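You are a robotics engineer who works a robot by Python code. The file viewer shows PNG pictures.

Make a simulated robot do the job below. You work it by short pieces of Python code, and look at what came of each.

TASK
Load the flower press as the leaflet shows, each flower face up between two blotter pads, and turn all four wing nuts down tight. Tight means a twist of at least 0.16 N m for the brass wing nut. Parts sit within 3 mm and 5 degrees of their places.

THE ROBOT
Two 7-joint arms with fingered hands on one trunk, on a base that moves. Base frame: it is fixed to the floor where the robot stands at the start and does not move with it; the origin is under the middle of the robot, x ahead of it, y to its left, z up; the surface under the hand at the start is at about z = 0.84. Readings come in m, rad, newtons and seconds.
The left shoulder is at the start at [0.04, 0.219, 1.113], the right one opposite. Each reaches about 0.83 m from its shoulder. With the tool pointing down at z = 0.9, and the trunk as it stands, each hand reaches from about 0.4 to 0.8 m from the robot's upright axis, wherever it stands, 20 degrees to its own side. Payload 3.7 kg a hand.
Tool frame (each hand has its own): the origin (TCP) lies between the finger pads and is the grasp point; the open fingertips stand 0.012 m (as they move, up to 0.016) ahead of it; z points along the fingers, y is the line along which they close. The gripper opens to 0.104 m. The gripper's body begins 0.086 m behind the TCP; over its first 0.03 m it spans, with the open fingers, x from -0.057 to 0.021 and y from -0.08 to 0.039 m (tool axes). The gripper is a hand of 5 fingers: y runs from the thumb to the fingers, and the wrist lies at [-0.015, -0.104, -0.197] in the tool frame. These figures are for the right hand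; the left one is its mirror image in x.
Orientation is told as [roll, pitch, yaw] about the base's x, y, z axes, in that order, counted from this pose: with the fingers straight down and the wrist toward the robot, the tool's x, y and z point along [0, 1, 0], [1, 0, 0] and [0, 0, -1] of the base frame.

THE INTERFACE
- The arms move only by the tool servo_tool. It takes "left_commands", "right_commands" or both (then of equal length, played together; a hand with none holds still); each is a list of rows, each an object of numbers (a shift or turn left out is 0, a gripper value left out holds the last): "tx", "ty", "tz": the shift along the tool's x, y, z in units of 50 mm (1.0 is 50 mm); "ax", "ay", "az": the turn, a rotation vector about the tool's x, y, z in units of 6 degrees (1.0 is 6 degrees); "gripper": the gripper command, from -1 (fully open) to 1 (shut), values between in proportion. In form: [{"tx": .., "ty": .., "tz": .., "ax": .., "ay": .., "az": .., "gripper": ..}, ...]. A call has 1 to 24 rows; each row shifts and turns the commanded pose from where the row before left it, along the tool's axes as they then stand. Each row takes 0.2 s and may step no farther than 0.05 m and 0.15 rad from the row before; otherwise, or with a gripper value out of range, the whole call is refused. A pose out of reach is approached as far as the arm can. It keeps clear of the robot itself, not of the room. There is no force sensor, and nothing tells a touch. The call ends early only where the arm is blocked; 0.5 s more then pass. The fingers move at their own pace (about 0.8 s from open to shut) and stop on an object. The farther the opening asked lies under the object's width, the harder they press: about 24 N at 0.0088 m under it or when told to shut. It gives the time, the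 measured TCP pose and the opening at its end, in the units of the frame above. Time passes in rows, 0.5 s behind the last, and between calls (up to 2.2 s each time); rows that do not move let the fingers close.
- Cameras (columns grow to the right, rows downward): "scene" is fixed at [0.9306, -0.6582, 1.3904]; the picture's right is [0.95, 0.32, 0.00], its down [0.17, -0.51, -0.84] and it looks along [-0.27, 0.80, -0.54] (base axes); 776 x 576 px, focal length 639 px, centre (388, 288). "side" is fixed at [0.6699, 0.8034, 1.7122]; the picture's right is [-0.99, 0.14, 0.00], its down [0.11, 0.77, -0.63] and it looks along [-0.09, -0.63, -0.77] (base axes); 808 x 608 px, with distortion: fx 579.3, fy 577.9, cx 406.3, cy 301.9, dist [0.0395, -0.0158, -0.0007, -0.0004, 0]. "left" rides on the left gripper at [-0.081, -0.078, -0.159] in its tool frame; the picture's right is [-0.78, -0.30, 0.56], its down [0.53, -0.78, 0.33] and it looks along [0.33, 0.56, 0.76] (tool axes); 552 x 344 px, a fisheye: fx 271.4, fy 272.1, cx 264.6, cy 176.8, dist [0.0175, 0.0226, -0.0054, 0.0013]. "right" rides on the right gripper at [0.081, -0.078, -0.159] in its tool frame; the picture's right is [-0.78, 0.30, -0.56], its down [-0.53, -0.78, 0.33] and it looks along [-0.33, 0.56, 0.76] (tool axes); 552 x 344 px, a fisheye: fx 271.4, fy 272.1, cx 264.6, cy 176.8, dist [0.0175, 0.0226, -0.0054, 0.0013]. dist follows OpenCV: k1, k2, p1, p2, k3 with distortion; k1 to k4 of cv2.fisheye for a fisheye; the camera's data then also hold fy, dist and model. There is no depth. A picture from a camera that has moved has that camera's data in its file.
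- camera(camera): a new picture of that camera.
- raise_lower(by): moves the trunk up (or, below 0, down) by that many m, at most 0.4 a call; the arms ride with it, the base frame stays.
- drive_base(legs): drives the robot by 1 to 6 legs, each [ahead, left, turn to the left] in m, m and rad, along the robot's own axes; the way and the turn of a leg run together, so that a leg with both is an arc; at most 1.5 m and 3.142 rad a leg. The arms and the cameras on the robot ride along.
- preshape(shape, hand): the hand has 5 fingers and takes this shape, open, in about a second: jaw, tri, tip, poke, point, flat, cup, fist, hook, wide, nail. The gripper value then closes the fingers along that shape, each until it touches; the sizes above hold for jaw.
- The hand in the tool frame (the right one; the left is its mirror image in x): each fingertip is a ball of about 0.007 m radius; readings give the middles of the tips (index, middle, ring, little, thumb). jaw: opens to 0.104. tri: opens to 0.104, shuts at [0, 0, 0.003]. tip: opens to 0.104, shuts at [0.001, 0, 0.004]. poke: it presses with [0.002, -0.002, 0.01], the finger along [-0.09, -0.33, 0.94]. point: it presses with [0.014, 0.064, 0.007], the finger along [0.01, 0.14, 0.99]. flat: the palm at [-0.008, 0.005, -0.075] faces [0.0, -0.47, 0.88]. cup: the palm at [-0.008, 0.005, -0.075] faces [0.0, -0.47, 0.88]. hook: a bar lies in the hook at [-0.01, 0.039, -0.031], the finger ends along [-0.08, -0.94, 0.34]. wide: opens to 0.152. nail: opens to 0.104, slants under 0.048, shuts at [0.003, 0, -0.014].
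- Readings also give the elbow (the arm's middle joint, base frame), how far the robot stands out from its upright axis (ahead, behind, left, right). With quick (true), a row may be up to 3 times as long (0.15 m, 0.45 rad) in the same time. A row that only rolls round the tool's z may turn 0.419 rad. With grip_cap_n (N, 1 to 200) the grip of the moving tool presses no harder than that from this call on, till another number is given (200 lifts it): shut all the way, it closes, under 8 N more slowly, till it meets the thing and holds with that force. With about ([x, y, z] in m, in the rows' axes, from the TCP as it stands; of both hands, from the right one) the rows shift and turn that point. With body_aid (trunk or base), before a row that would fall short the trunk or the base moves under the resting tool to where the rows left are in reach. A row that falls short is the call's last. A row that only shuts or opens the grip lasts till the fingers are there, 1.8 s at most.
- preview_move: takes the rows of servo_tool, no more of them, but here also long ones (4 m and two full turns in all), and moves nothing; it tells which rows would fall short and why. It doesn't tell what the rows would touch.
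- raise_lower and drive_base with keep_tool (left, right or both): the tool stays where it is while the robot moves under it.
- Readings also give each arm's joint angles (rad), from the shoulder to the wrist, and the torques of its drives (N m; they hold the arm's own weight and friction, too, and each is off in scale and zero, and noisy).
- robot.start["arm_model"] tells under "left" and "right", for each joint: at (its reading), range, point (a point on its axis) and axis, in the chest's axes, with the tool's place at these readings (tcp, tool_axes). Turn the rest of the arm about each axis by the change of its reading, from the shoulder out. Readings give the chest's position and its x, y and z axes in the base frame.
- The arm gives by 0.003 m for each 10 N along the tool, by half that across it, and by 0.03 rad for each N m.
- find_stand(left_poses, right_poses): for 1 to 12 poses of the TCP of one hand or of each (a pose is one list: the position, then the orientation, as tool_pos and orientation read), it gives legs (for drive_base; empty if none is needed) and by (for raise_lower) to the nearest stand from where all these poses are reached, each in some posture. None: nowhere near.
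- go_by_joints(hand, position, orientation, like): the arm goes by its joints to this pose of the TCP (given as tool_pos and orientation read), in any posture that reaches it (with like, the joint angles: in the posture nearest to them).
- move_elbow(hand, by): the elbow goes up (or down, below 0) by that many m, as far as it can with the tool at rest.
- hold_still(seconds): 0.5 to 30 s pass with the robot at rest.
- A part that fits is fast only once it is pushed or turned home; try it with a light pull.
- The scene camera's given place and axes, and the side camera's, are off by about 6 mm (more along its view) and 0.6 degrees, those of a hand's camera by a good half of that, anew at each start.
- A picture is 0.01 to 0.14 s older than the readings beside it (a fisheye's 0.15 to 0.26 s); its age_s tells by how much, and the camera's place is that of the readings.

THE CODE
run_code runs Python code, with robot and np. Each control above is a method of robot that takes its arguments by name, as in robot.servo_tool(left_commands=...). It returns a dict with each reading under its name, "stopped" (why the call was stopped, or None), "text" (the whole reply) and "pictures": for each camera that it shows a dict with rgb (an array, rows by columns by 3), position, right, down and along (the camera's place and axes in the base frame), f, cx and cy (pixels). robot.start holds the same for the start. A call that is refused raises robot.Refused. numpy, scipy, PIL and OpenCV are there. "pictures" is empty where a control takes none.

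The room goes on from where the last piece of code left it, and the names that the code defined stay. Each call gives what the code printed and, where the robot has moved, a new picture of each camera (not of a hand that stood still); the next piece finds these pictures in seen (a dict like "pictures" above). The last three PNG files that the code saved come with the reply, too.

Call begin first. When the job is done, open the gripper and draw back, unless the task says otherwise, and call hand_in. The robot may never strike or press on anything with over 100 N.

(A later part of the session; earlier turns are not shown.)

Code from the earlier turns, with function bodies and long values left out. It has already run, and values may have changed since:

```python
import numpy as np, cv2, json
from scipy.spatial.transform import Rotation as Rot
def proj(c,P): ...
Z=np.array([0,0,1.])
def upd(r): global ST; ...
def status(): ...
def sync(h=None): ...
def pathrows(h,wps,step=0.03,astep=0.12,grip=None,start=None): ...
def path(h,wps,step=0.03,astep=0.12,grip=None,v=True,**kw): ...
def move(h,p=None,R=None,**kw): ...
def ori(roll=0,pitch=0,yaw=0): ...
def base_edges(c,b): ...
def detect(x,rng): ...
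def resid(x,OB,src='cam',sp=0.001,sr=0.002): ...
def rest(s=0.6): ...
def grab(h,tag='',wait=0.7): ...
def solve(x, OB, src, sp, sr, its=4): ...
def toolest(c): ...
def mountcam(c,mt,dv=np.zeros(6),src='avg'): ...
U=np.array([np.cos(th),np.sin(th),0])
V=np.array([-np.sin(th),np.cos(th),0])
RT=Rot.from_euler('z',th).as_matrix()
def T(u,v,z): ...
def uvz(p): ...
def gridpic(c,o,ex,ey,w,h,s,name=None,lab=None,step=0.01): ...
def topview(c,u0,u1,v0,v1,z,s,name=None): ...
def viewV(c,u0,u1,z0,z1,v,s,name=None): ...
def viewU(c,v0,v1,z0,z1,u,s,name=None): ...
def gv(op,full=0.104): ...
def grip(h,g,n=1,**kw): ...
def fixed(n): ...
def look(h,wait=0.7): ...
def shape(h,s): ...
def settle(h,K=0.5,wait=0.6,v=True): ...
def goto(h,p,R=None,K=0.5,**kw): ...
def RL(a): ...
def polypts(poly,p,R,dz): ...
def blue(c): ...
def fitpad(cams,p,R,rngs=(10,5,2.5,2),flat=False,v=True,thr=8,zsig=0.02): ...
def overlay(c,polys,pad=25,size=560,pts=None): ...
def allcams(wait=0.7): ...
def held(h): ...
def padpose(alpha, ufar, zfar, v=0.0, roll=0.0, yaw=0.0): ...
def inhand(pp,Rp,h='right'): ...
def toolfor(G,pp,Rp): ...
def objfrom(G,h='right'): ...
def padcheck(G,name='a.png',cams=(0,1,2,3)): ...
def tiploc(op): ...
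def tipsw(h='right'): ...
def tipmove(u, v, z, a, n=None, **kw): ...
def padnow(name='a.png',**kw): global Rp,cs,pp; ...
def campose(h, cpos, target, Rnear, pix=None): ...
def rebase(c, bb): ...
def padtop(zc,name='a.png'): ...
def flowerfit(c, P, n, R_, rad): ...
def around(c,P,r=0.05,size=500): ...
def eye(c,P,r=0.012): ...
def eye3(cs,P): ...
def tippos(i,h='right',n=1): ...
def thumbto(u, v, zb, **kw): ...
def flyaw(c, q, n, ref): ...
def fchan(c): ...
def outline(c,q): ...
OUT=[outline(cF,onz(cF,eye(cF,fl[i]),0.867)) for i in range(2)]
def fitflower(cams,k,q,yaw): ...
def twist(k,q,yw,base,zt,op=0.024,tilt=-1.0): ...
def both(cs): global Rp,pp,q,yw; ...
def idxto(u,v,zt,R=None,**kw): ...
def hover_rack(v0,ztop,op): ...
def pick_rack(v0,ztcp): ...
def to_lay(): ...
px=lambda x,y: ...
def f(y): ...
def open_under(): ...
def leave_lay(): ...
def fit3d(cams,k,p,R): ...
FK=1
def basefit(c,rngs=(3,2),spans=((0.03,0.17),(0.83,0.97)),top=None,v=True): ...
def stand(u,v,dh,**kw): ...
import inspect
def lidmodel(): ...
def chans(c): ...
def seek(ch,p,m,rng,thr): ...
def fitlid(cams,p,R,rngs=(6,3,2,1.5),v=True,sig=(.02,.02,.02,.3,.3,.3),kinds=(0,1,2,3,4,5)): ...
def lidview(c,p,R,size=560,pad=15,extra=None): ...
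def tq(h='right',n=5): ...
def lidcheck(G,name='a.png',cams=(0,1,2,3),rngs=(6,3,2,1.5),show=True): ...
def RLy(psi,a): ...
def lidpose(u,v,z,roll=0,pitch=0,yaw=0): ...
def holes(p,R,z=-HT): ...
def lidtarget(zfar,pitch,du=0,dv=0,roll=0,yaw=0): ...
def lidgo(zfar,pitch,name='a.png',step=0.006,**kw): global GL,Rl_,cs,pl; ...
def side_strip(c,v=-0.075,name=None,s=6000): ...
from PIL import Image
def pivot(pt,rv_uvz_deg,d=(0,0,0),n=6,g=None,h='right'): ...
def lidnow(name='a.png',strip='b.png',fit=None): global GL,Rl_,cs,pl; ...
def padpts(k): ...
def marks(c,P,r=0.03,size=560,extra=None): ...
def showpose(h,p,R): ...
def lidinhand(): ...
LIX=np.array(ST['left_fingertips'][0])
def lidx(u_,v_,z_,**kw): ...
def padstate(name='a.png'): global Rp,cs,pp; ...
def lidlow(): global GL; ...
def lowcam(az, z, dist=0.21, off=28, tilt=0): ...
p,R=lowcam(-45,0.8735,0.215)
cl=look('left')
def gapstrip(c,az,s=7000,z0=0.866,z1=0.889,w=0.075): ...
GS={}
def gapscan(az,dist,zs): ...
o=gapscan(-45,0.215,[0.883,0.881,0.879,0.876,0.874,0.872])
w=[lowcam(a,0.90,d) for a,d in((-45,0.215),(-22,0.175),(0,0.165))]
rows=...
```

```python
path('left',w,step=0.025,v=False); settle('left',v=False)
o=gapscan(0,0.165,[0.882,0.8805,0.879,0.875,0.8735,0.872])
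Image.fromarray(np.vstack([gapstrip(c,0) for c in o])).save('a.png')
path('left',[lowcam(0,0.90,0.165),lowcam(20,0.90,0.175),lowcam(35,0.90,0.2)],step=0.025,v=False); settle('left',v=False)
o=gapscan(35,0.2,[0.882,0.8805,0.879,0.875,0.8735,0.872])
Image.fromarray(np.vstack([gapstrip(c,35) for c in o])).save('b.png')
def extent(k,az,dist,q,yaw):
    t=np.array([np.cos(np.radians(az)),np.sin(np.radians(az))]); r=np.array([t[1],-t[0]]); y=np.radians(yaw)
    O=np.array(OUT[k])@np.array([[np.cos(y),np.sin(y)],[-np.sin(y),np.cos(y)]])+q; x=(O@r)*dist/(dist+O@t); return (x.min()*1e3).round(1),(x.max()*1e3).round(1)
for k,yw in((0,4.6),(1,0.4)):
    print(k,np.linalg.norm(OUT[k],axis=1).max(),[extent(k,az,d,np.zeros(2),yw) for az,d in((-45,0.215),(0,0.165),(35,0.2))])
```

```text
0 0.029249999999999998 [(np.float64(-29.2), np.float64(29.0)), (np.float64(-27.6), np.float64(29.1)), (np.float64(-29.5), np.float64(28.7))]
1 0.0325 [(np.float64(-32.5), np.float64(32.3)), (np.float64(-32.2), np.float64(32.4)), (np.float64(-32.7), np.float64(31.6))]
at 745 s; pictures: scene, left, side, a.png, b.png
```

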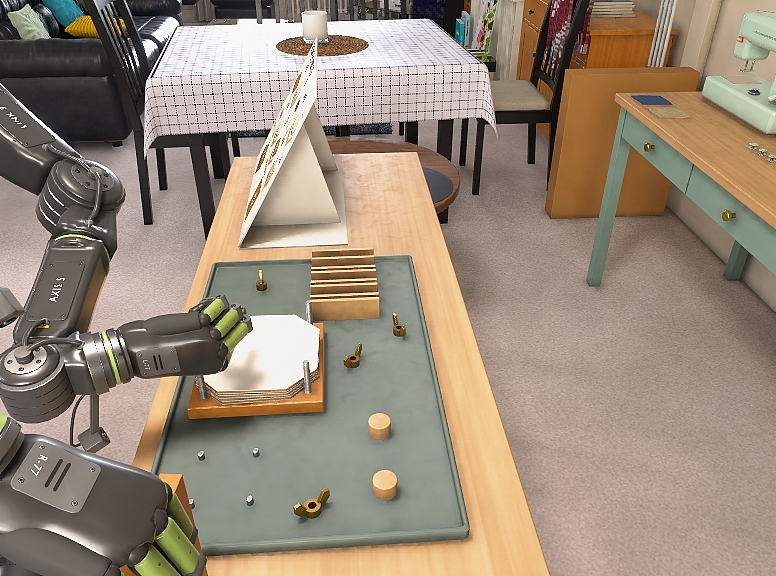

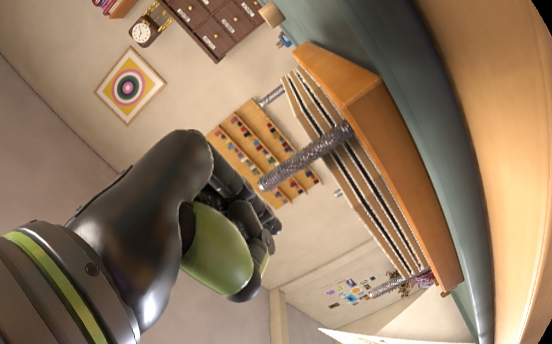

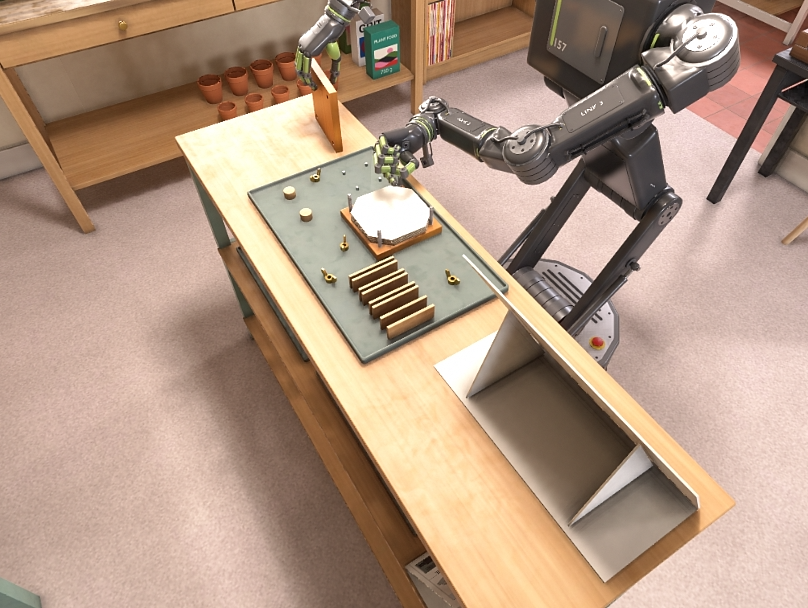

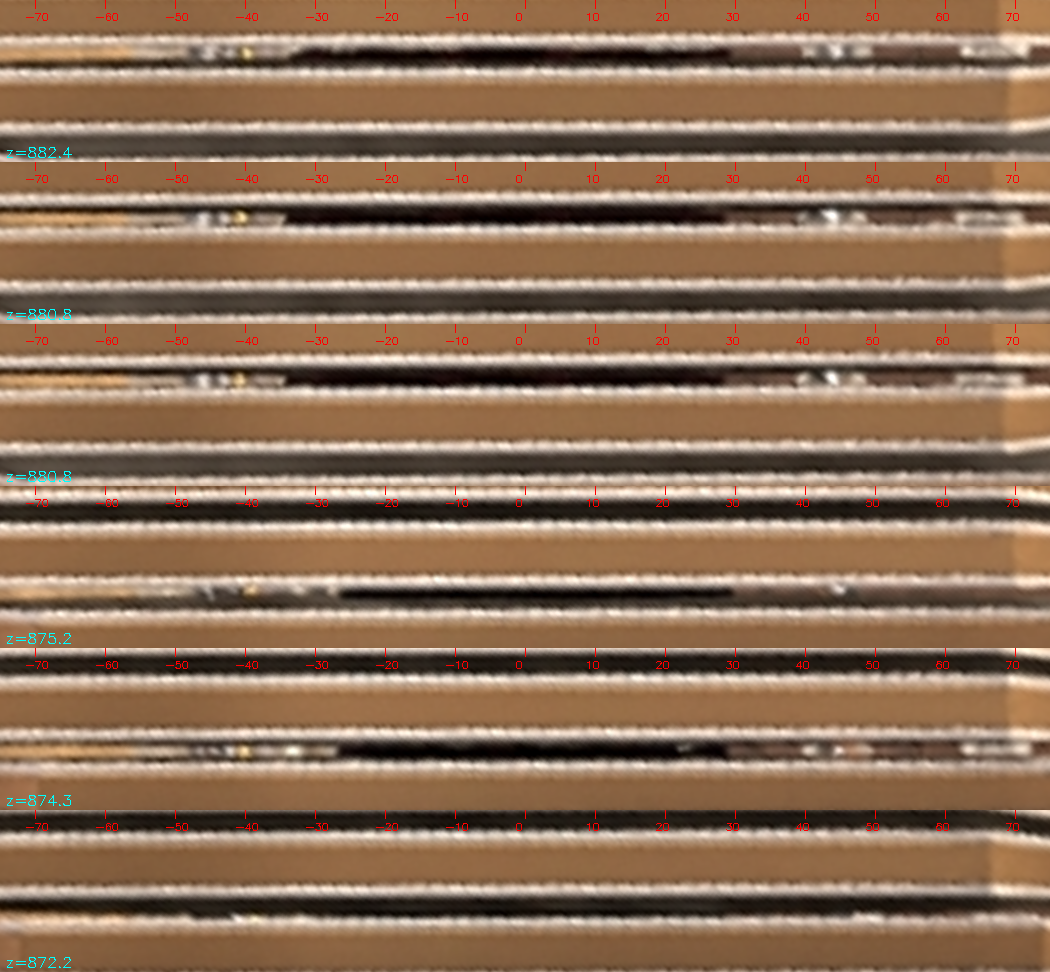

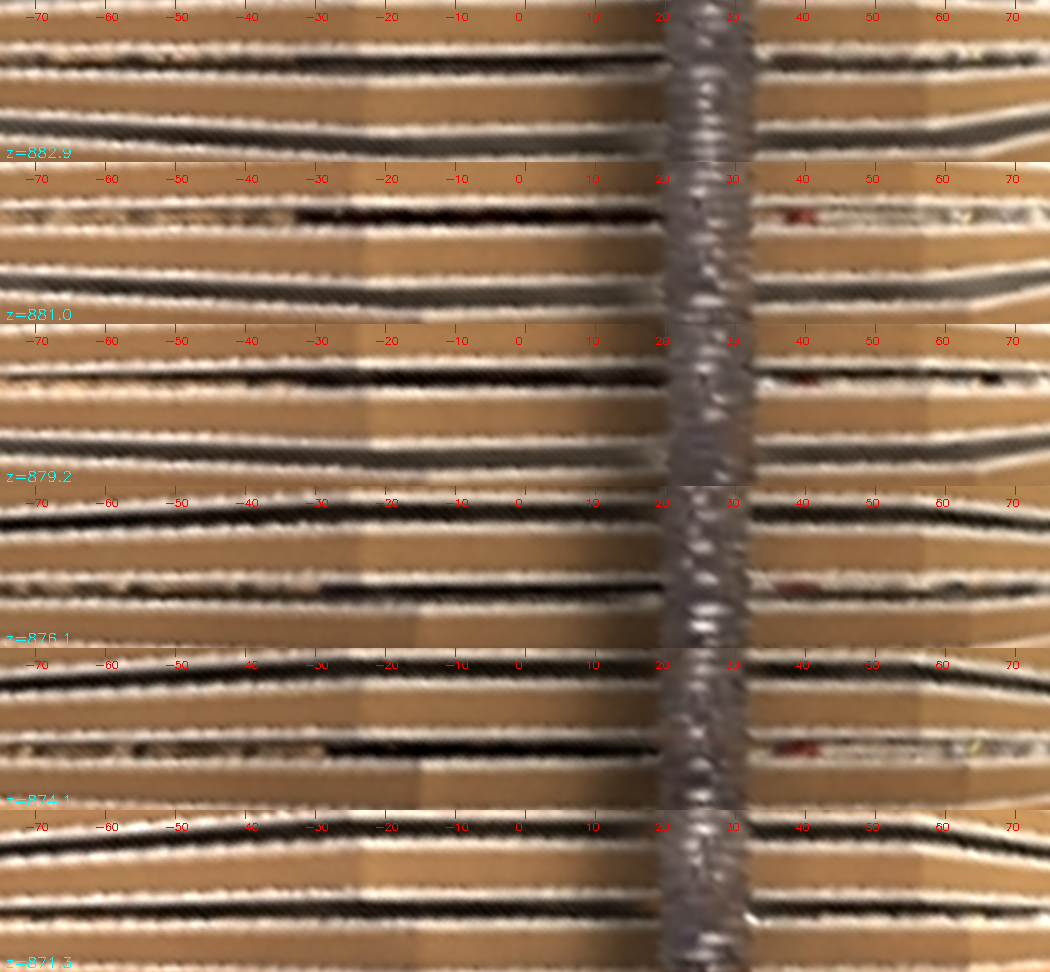

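```python
pz,Rz_=lowcam(-20,0.99,0.2)
w=[lowcam(35,0.92,0.2),lowcam(10,0.95,0.18),(pz,Rz_),(T(-0.02,0.06,1.08),ori(0,-35,-10)),(T(0.03,0.09,1.0),ori(0,0,45))]
RLp=ori(0,0,45)
rows=pathrows('left',w+[(T(0.03,0.088,0.88),RLp)],0.1,0.3)[0]; t=robot.preview_move(left_commands=rows)['text']; print(len(rows),t[:300])
if t.startswith('every'):
    path('left',w,step=0.03,v=False); settle('left')
    lidx(0.032,0.089,0.92); settle('left'); lidx(0.032,0.088,0.892,step=0.008); lidx(0.0315,0.086,0.880,step=0.004); settle('left')
    padstate('a.png'); status()
```

```text
17 left hand would fall short: row 15, 16 (row 15: the arm would meet the robot's body; short by 0.019 m and 0.209 rad; another posture of the arm reaches the last pose; with body_aid the robot looks for a place from which the rows are in reach)
left fingertips at the last pose, as now bent (base frame
at 745 s; pictures: scene, side
```

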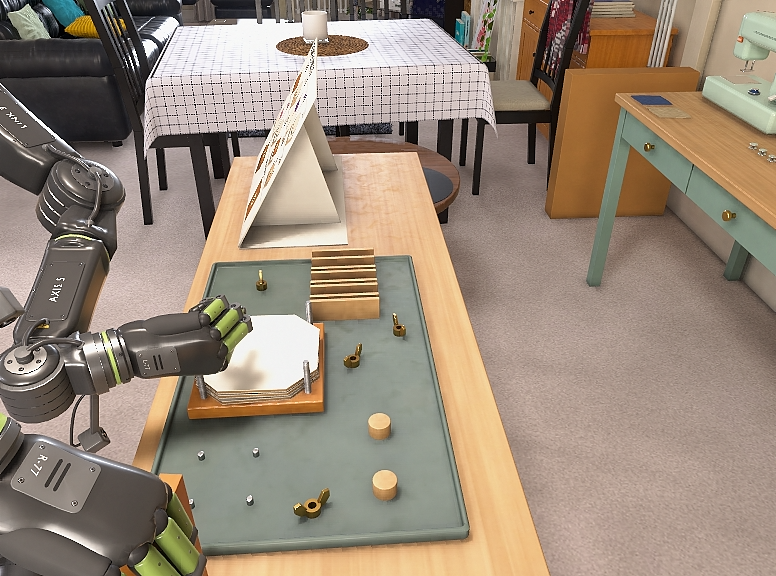

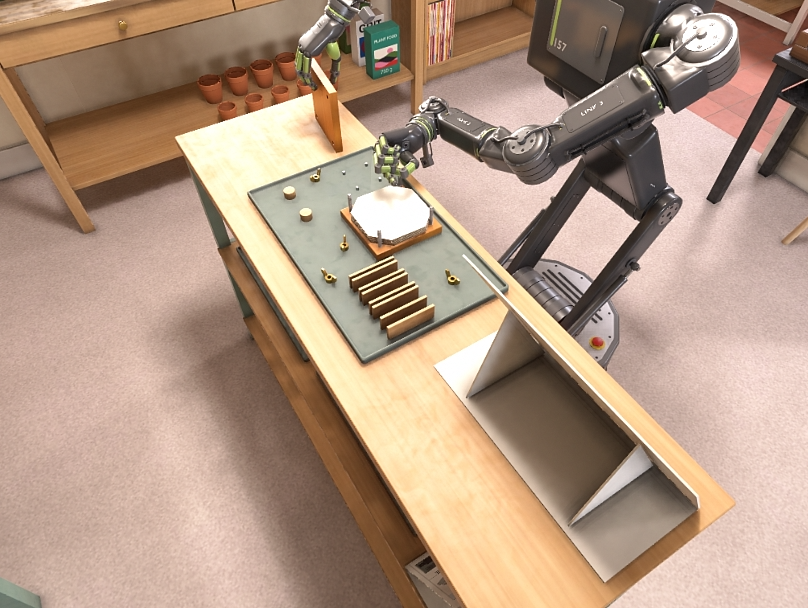

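```python
path('left',w[:4]+[(T(0.03,0.09,1.0),ori(0,0,0))],step=0.03,v=False); status()
for yw,rl,pt in((45,0,0),(35,0,0),(25,0,0),(25,-8,0),(15,-8,0),(45,0,-10)):
    R=ori(rl,pt,yw); t=robot.preview_move(left_commands=pathrows('left',[(T(0.03,0.09,0.97),R),(T(0.03,0.088,0.88),R)],0.05,0.14)[0])['text']
    print(yw,rl,pt,'finger dir',(RT.T@R@[0.09,-0.33,0.94]).round(2),t[:90])
```

```text
left [ 0.5594 -0.0179  1.0001] [ 0.2  0.2 23.6] op 0.0 poke q [ 0.974  0.223 -0.855  1.761  0.405 -1.798  0.897] elb [0.2567 0.1085 1.0526]
right [ 0.6792 -0.4699  0.9831] [ 0.2 -0.1 17.5] op 0.0308 jaw q [ 0.651  1.494 -0.717  1.957  1.103 -0.993  0.67 ] elb [ 0.373  -0.7219  1.1935]
base [0.0874, -0.2643, 0.422] chest [0.0917, -0.2672, 1.2137] t 752.0 stopped None
45 0 0 finger dir [-0.3  -0.17 -0.94] every row is in reach
left fingertips at the last pose, as now bent (base frame): [[0.563,
35 0 0 finger dir [-0.32 -0.12 -0.94] every row is in reach
left fingertips at the last pose, as now bent (base frame): [[0.563,
25 0 0 finger dir [-0.34 -0.06 -0.94] every row is in reach
left fingertips at the last pose, as now bent (base frame): [[0.563,
25 -8 0 finger dir [-0.28 -0.18 -0.94] every row is in reach
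left fingertips at the last pose, as now bent (base frame): [[0.563,
15 -8 0 finger dir [-0.31 -0.13 -0.94] every row is in reach
left fingertips at the last pose, as now bent (base frame): [[0.563,
45 0 -10 finger dir [-0.18 -0.05 -0.98] every row is in reach
left fingertips at the last pose, as now bent (base frame): [[0.563,
at 752 s; pictures: scene, left, side
```

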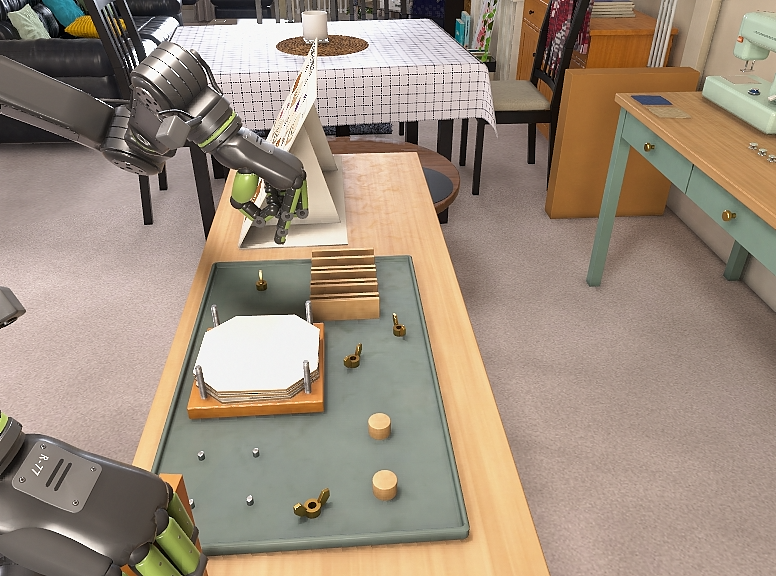

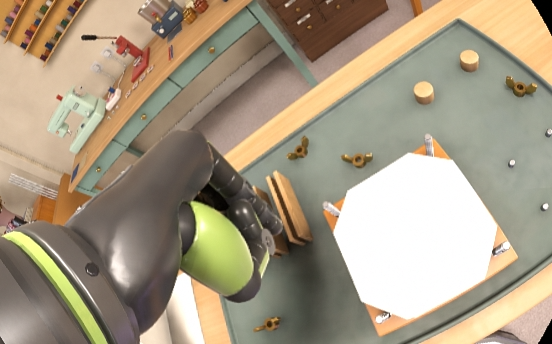

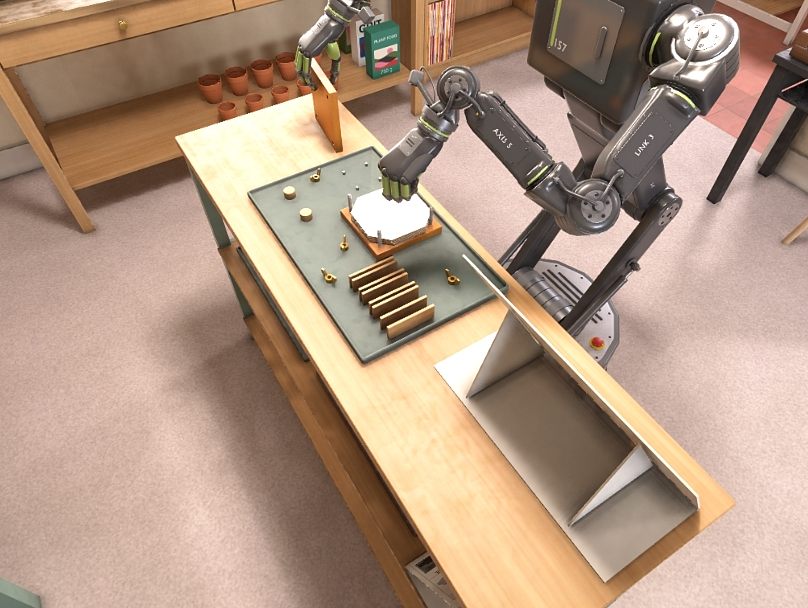

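```python
upd(robot.move_elbow(hand='left',by=0.15)); sync('left'); status()
RLp=ori(0,0,45)
t=robot.preview_move(left_commands=pathrows('left',[(T(0.03,0.09,0.97),RLp),(T(0.03,0.088,0.88),RLp)],0.05,0.14)[0])['text']; print(t[:100])
if t.startswith('every'):
    lidx(0.032,0.09,0.97); lidx(0.032,0.089,0.92); settle('left'); lidx(0.032,0.088,0.892,step=0.008); lidx(0.0315,0.086,0.880,step=0.004); settle('left')
    padstate('a.png'); status()
```

```text
left [ 0.5596 -0.0182  1.0009] [ 0.1  0.1 23.5] op 0.0 poke q [ 1.513  0.426 -1.529  1.761  0.892 -1.447  1.356] elb [0.2594 0.1737 1.1925]
right [ 0.6798 -0.4713  0.9827] [ 0.2 -0.1 17.5] op 0.0308 jaw q [ 0.661  1.496 -0.709  1.958  1.117 -1.009  0.661] elb [ 0.3724 -0.7266  1.19  ]
base [0.0874, -0.2643, 0.422] chest [0.0904, -0.2683, 1.2085] t 753.5 stopped None
every row is in reach
left fingertips at the last pose, as now bent (base frame): [[0.563, -0.021, 0
left est [ 29.2  88.2 922.6] err uvz [-0.9 -1.7 -0.5] [-0.12 -0.07  0.17]
left est [ 31.1  87.1 881.6] err uvz [ 1.5  0.2 -1.5] [-0.11 -0.11  0.11]
pad centre [ -0.5   1.6 883. ] rpy [ 0.06  0.39 -1.53] med 0.35 136
tip [ 32.3  86.1 879.3] [ 33.1  86.2 878.6]
left [ 0.5618 -0.02    0.8817] [-0.2  0.1 68.5] op 0.0 poke q [ 1.33   0.138 -1.676  1.395  0.791 -1.712  2.08 ] elb [0.3057 0.096  1.1359]
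right [ 0.6782 -0.4715  0.9821] [ 0.2 -0.1 17.5] op 0.0308 jaw q [ 0.723  1.499 -0.791  1.958  1.107 -0.988  0.675] elb [ 0.3713 -0.7241  1.1934]
base [0.0874, -0.2643, 0.422] chest [0.0915, -0.2673, 1.2121] t 760.5 stopped None
at 761 s; pictures: scene, left, side, a.png
```

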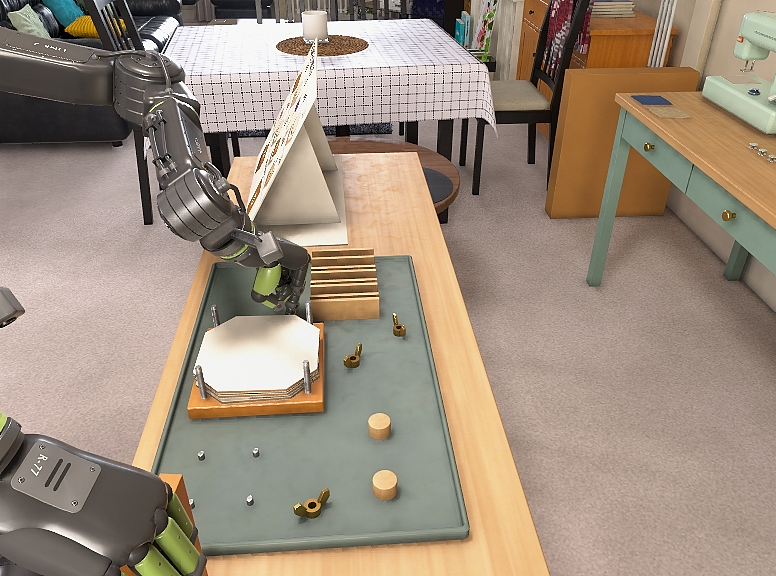

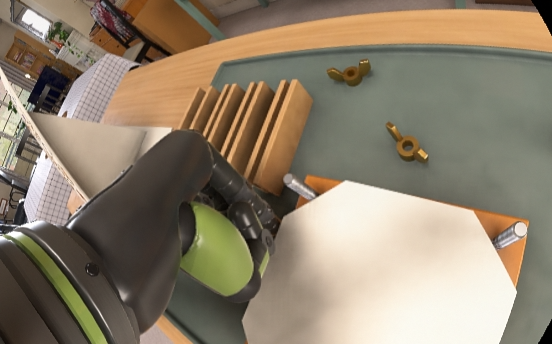

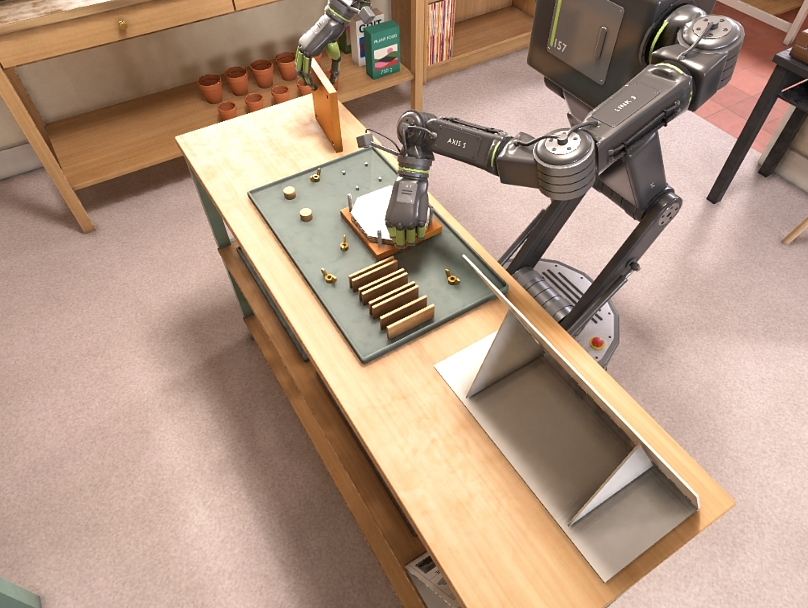

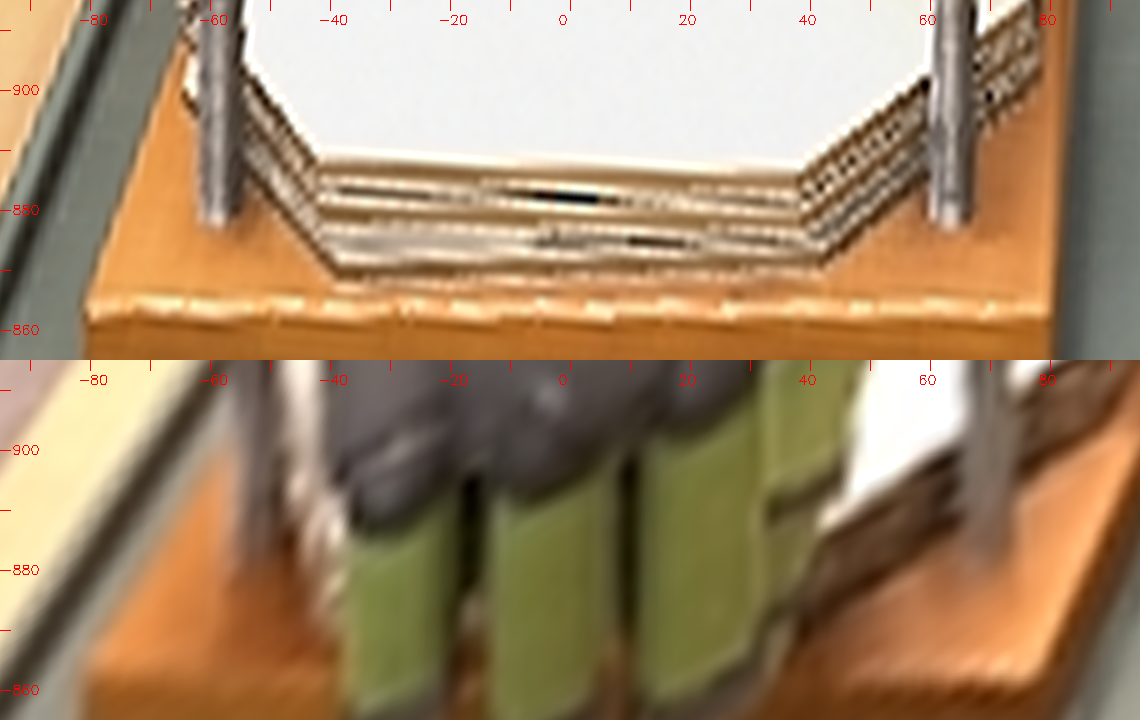

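```python
def padrel():
    rest(0.6); c=fixed('scene'); q,Q=fitpad([c],T(0,0,0.8838),RT.copy(),rngs=(4,2.5,2),flat=True,zsig=1e-5,v=False)
    return np.r_[uvz(q)[:2]*1e3,np.degrees(Rot.from_matrix(RT.T@Q).as_rotvec()[2])]
r0=padrel(); print(r0)
vv=0.0835
for k in range(8):
    lidx(0.0315-0.42*(0.0835-vv),vv,0.8802,step=0.001); r=padrel(); print(round(vv*1e3,1),(r-r0).round(2))
    if r[1]-r0[1]<-0.95: break
    vv-=0.0007
lidx(0.032,0.088,0.881,step=0.002); lidx(0.032,0.09,0.97,step=0.02); print((padrel()-r0).round(2))
padstate('a.png')
```

```text
[ 0.044   0.734  -1.8309]
83.5 [-0.    0.    0.01]
82.8 [-0.03 -0.02  0.06]
82.1 [-0.22  0.21  0.04]
81.4 [-0.44 -0.56 -0.35]
80.7 [-0.45 -0.59 -0.33]
80.0 [-1.04 -2.21 -0.31]
[-1.   -2.65 -0.16]
pad centre [ -0.5  -1.8 883.8] rpy [ 0.03  0.18 -1.8 ] med 0.21 163
tip [ 32.  90. 970.] [ 32.8  90.1 970.2]
at 772 s; pictures: scene, left, side, a.png
```

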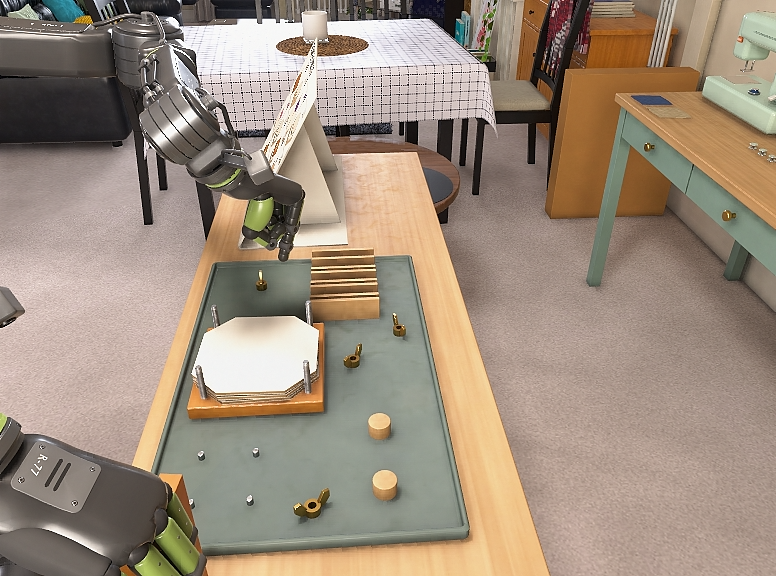

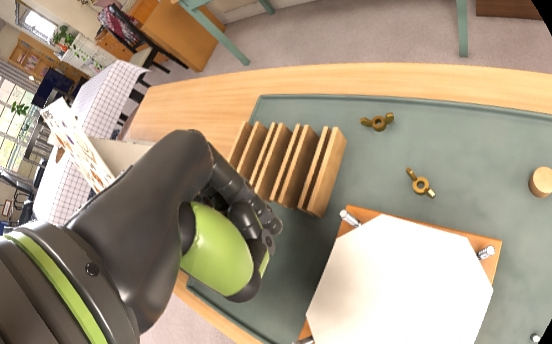

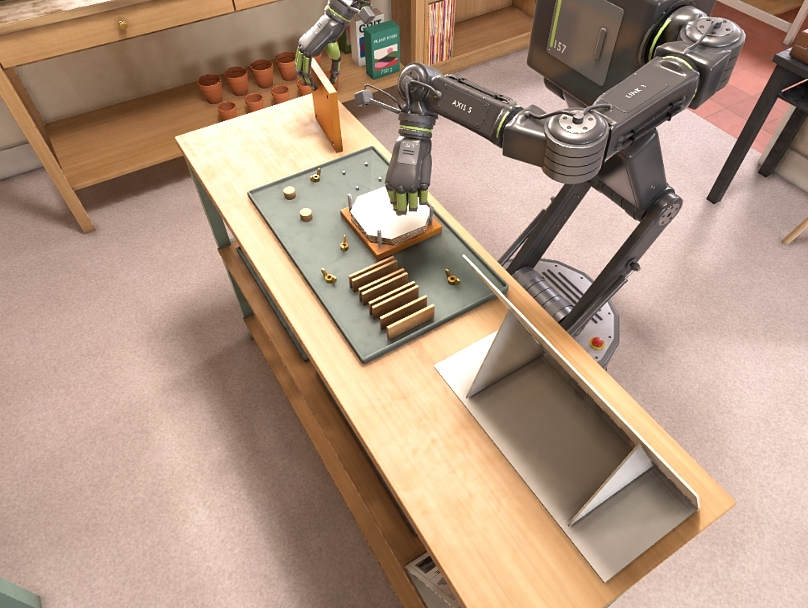

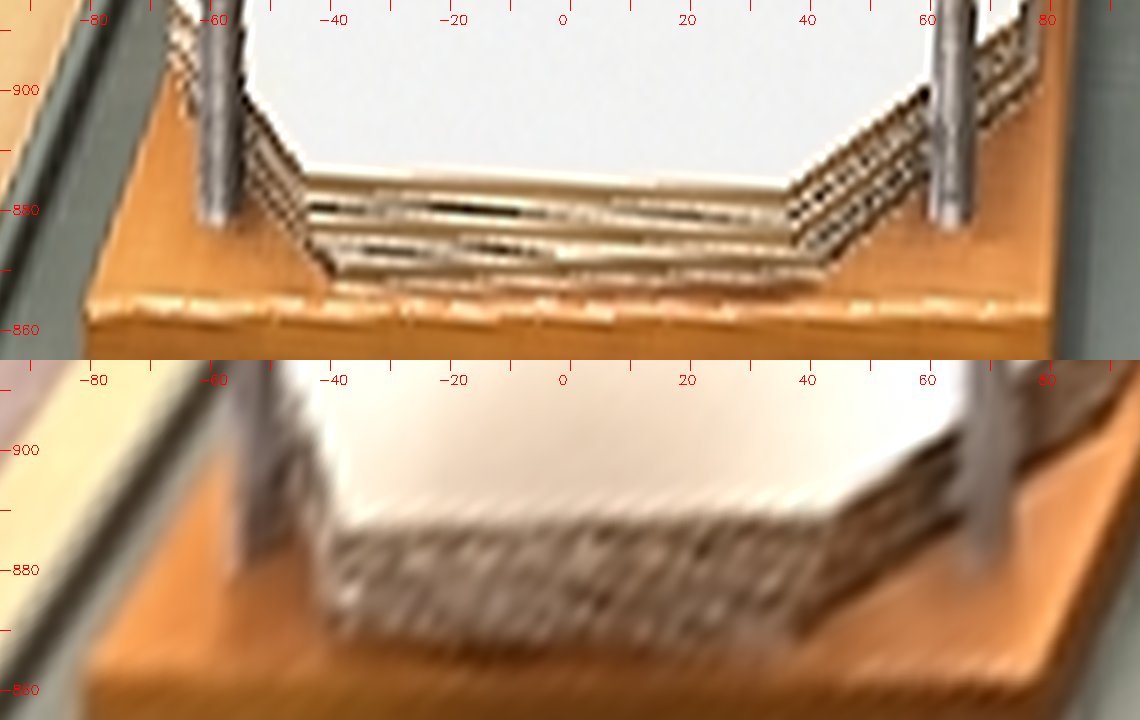

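```python
w=[(T(0.0,0.06,1.06),ori(0,0,0)),(T(-0.02,0.06,1.08),ori(0,-35,-10)),lowcam(-20,0.99,0.2),lowcam(0,0.91,0.165)]
t=robot.preview_move(left_commands=pathrows('left',w+[lowcam(0,0.872,0.165)],0.1,0.3)[0])['text']; print(t[:100])
if t.startswith('every'):
    path('left',w,step=0.03,v=False); settle('left'); status()
    o=gapscan(0,0.165,[0.882,0.8805,0.879,0.875,0.8735,0.872])
    Image.fromarray(np.vstack([gapstrip(c,0) for c in o])).save('a.png')
```

```text
every row is in reach
left fingertips at the last pose, as now bent (base frame): [[0.582, -0.099, 0
left est [ 14.7   5.1 989.7] err uvz [-0.5 -0.4 -1. ] [ 0.21  0.08 -0.22]
left [ 0.5796 -0.1017  0.9908] [ 90.    0.2 -38.7] op 0.0 poke q [ 1.274  0.077 -1.976  1.77  -0.37  -1.649  0.339] elb [0.3079 0.0775 1.1119]
right [ 0.6794 -0.4721  0.9809] [ 0.2 -0.1 17.5] op 0.0308 jaw q [ 0.738  1.499 -0.801  1.958  1.112 -0.995  0.672] elb [ 0.3774 -0.7261  1.1947]
base [0.0874, -0.2643, 0.422] chest [0.0908, -0.2678, 1.2116] t 779.8 stopped None
at 788 s; pictures: scene, left, side, a.png
```

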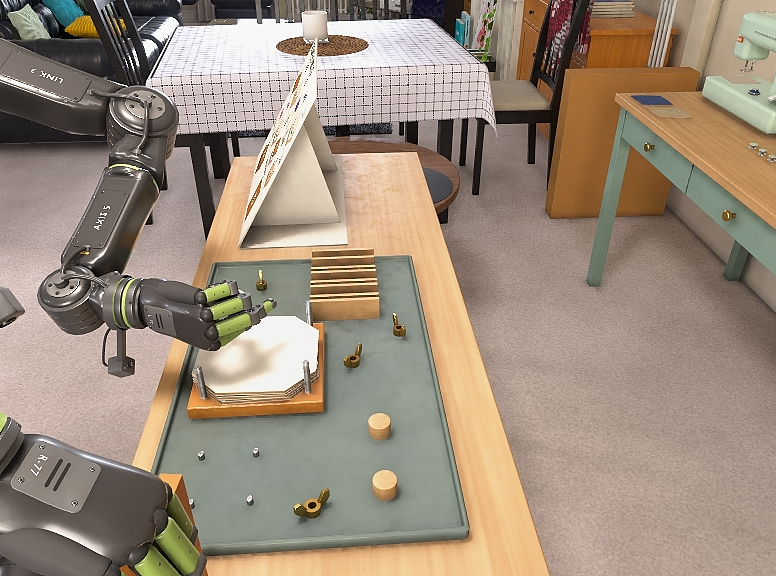

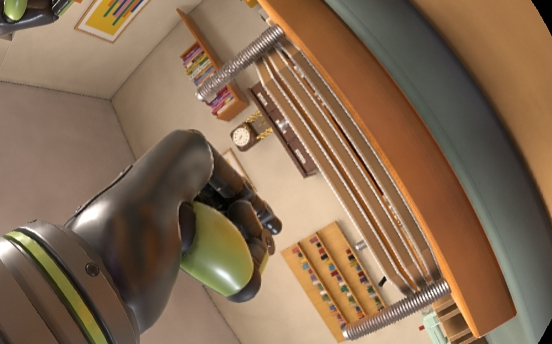

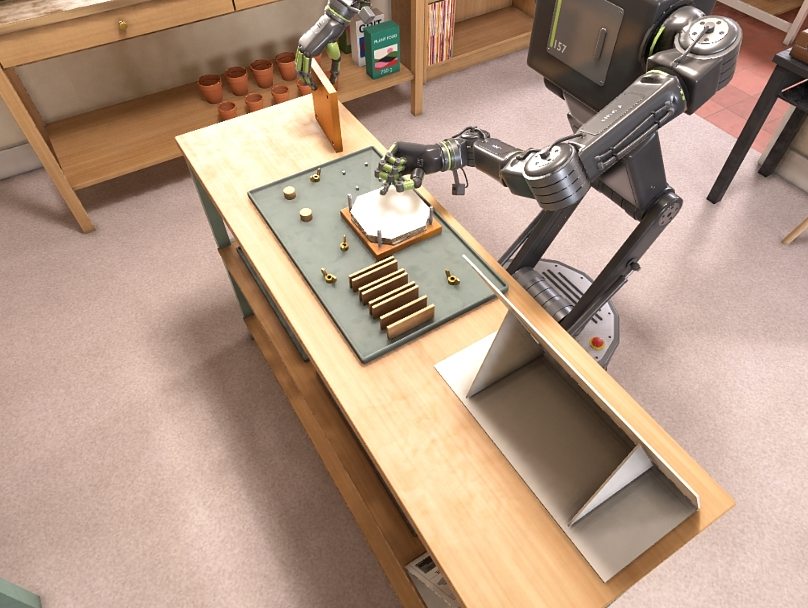

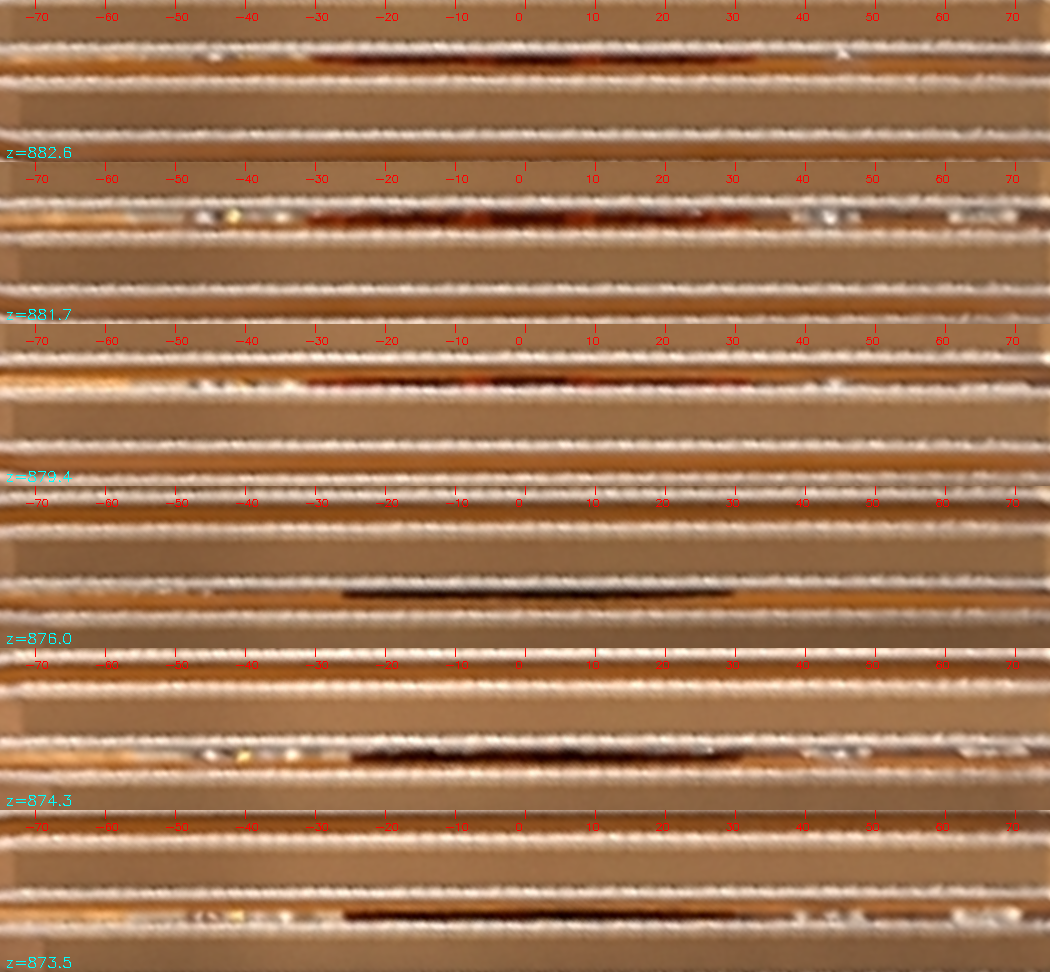

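```python
RLp=ori(0,0,-55)
w=[lowcam(0,0.91,0.165),lowcam(-20,0.99,0.2),(T(-0.02,0.03,1.08),ori(0,-35,-20)),(T(0.0,-0.08,1.0),RLp)]
t=robot.preview_move(left_commands=pathrows('left',w+[(T(0,-0.085,0.88),RLp)],0.1,0.3)[0])['text']; print(t[:100])
if t.startswith('every'):
    path('left',w,step=0.03,v=False); settle('left')
    lidx(-0.002,-0.093,0.92); settle('left'); lidx(-0.002,-0.092,0.892,step=0.008); lidx(-0.002,-0.090,0.8802,step=0.004); settle('left')
    r1=padrel(); print(r1,r1-r0); status()
    lidx(-0.002,-0.0835,0.8802,step=0.001); print((padrel()-r1).round(2))
    cl=look('left',0); print((uvz(cl['te'][0]+cl['te'][1]@LIX)*1e3).round(1))
```

```text
every row is in reach
left fingertips at the last pose, as now bent (base frame): [[0.601, -0.191, 0
left est [  0.9 -79.  999.8] err uvz [ 0.9  1.  -0.2] [-0.06 -0.25  0.01]
left est [  0.5 -89.9 922.2] err uvz [ 1.2  1.3 -0.9] [-0.   -0.16  0.04]
left est [ -1.8 -89.  884.2] err uvz [-1.  -0.7  0.9] [-0.04 -0.1   0.07]
[-0.7903 -2.2252 -1.8019] [-0.8343 -2.9593  0.029 ]
left [ 0.6017 -0.1947  0.8851] [  0.1  -0.1 -31.5] op 0.0 poke q [ 1.164  0.073 -1.428  1.33   0.958 -0.953  0.319] elb [0.3021 0.0712 1.0864]
right [ 0.6787 -0.4713  0.9818] [ 0.2 -0.1 17.5] op 0.0308 jaw q [ 0.737  1.501 -0.801  1.958  1.11  -0.993  0.674] elb [ 0.373  -0.7244  1.1928]
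base [0.0874, -0.2643, 0.422] chest [0.0912, -0.2684, 1.2121] t 799.6 stopped None
[-0.01  0.05 -0.11]
[ -1.8 -83.9 880.9]
at 802 s; pictures: scene, left, side
```

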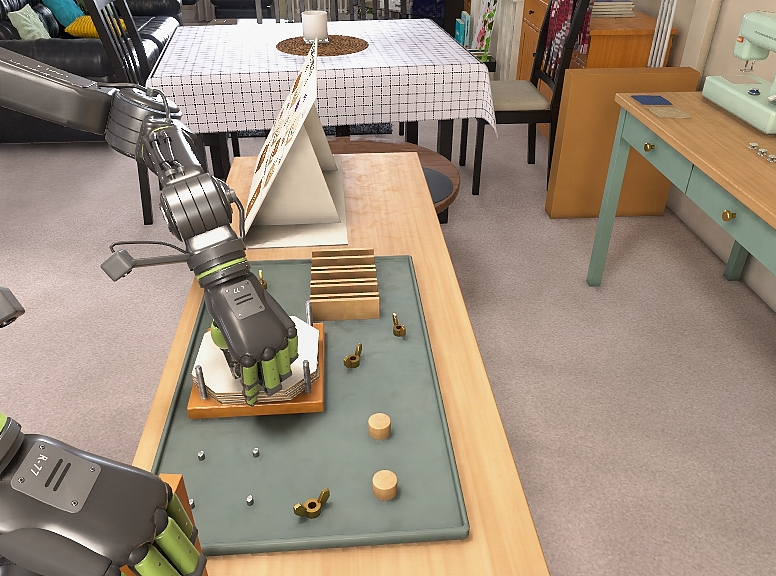

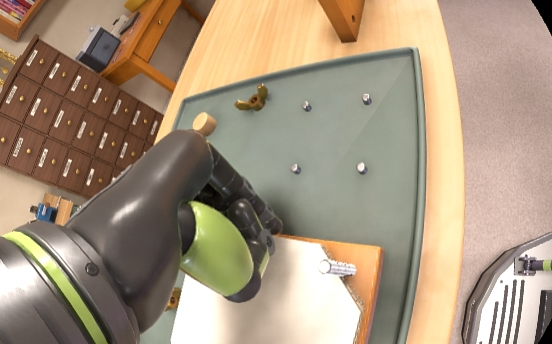

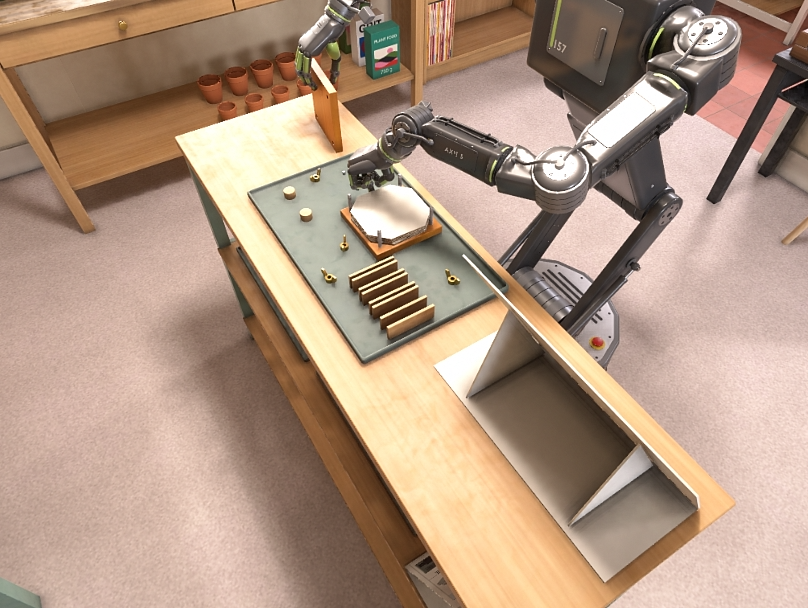

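```python
def padrel2():
    rest(0.6); out=[]
    for n in('scene','side'):
        c=fixed(n); q,Q=fitpad([c],T(0,-0.001,0.8838),RT.copy(),rngs=(4,2.5,2),flat=True,zsig=1e-5,v=False)
        out.append(np.r_[uvz(q)[:2]*1e3,np.degrees(Rot.from_matrix(RT.T@Q).as_rotvec()[2])])
    return np.array(out)
r1=padrel2(); print(r1.round(2))
lidx(-0.002,-0.0820,0.8802,step=0.001); print((padrel2()-r1).round(2))
cl=look('left',0); print((uvz(cl['te'][0]+cl['te'][1]@LIX)*1e3).round(1))
```

```text
[[-0.76 -2.17 -1.89]
 [-0.44 -1.53 -1.59]]
[[-0.14  1.57  0.19]
 [-0.22  0.82  0.43]]
[ -2.9 -82.5 880.9]
at 804 s; pictures: scene, side
```

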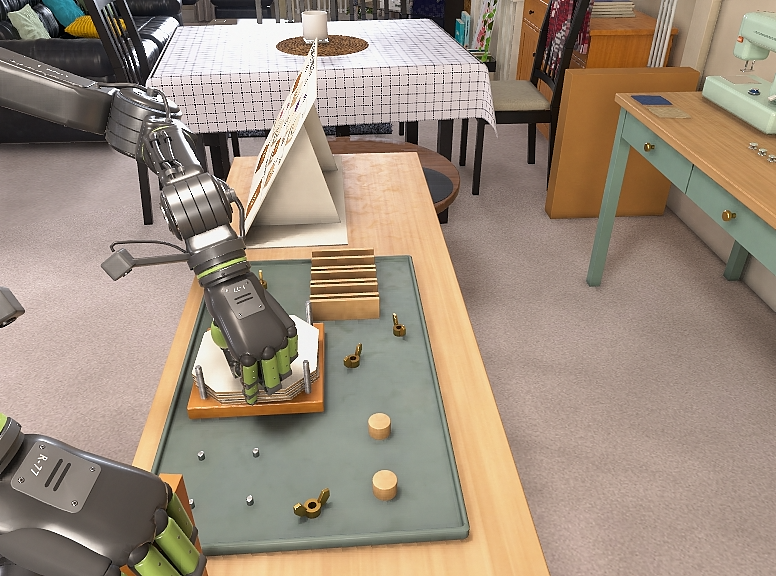

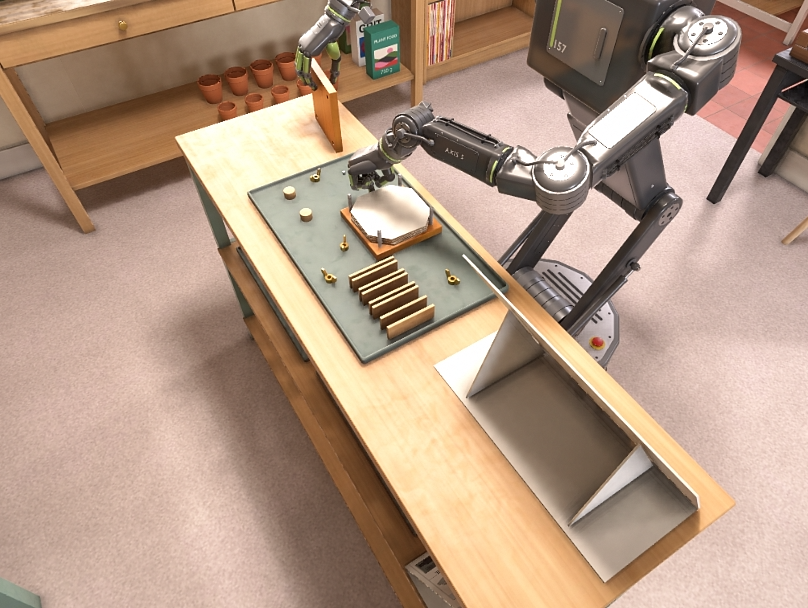

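```python
lidx(-0.0015,-0.0813,0.8802,step=0.001); print((padrel2()-r1).round(2))
lidx(-0.002,-0.090,0.881,step=0.003); lidx(-0.002,-0.09,0.99,step=0.02); print((padrel2()-r1).round(2))
w=[(T(-0.02,0.03,1.08),ori(0,-35,-20)),lowcam(-20,0.99,0.2),lowcam(0,0.91,0.165)]
t=robot.preview_move(left_commands=pathrows('left',w+[lowcam(0,0.872,0.165)],0.1,0.3)[0])['text']; print(t[:100])
if t.startswith('every'):
    path('left',w,step=0.03,v=False); settle('left'); print(padrel2().round(2))
    o=gapscan(0,0.165,[0.8815,0.880,0.8745,0.873])
    Image.fromarray(np.vstack([gapstrip(c,0) for c in o])).save('a.png')
    path('left',[lowcam(0,0.90,0.165),lowcam(-22,0.90,0.175),lowcam(-45,0.90,0.215)],step=0.025,v=False); settle('left',v=False)
    o=gapscan(-45,0.215,[0.8815,0.880,0.8745,0.873])
    Image.fromarray(np.vstack([gapstrip(c,-45) for c in o])).save('b.png')
```

```text
[[-0.28  2.77  0.43]
 [-0.32  2.03  0.74]]
[[-0.35  2.52  0.22]
 [-0.25  2.36  0.57]]
every row is in reach
left fingertips at the last pose, as now bent (base frame): [[0.581, -0.099, 0
left est [ 15.6   6.2 992.1] err uvz [0.3 0.6 1.5] [ 0.18  0.   -0.05]
[[-1.13  0.59 -1.63]
 [-0.52  0.77 -0.8 ]]
at 829 s; pictures: scene, left, side, a.png, b.png
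```

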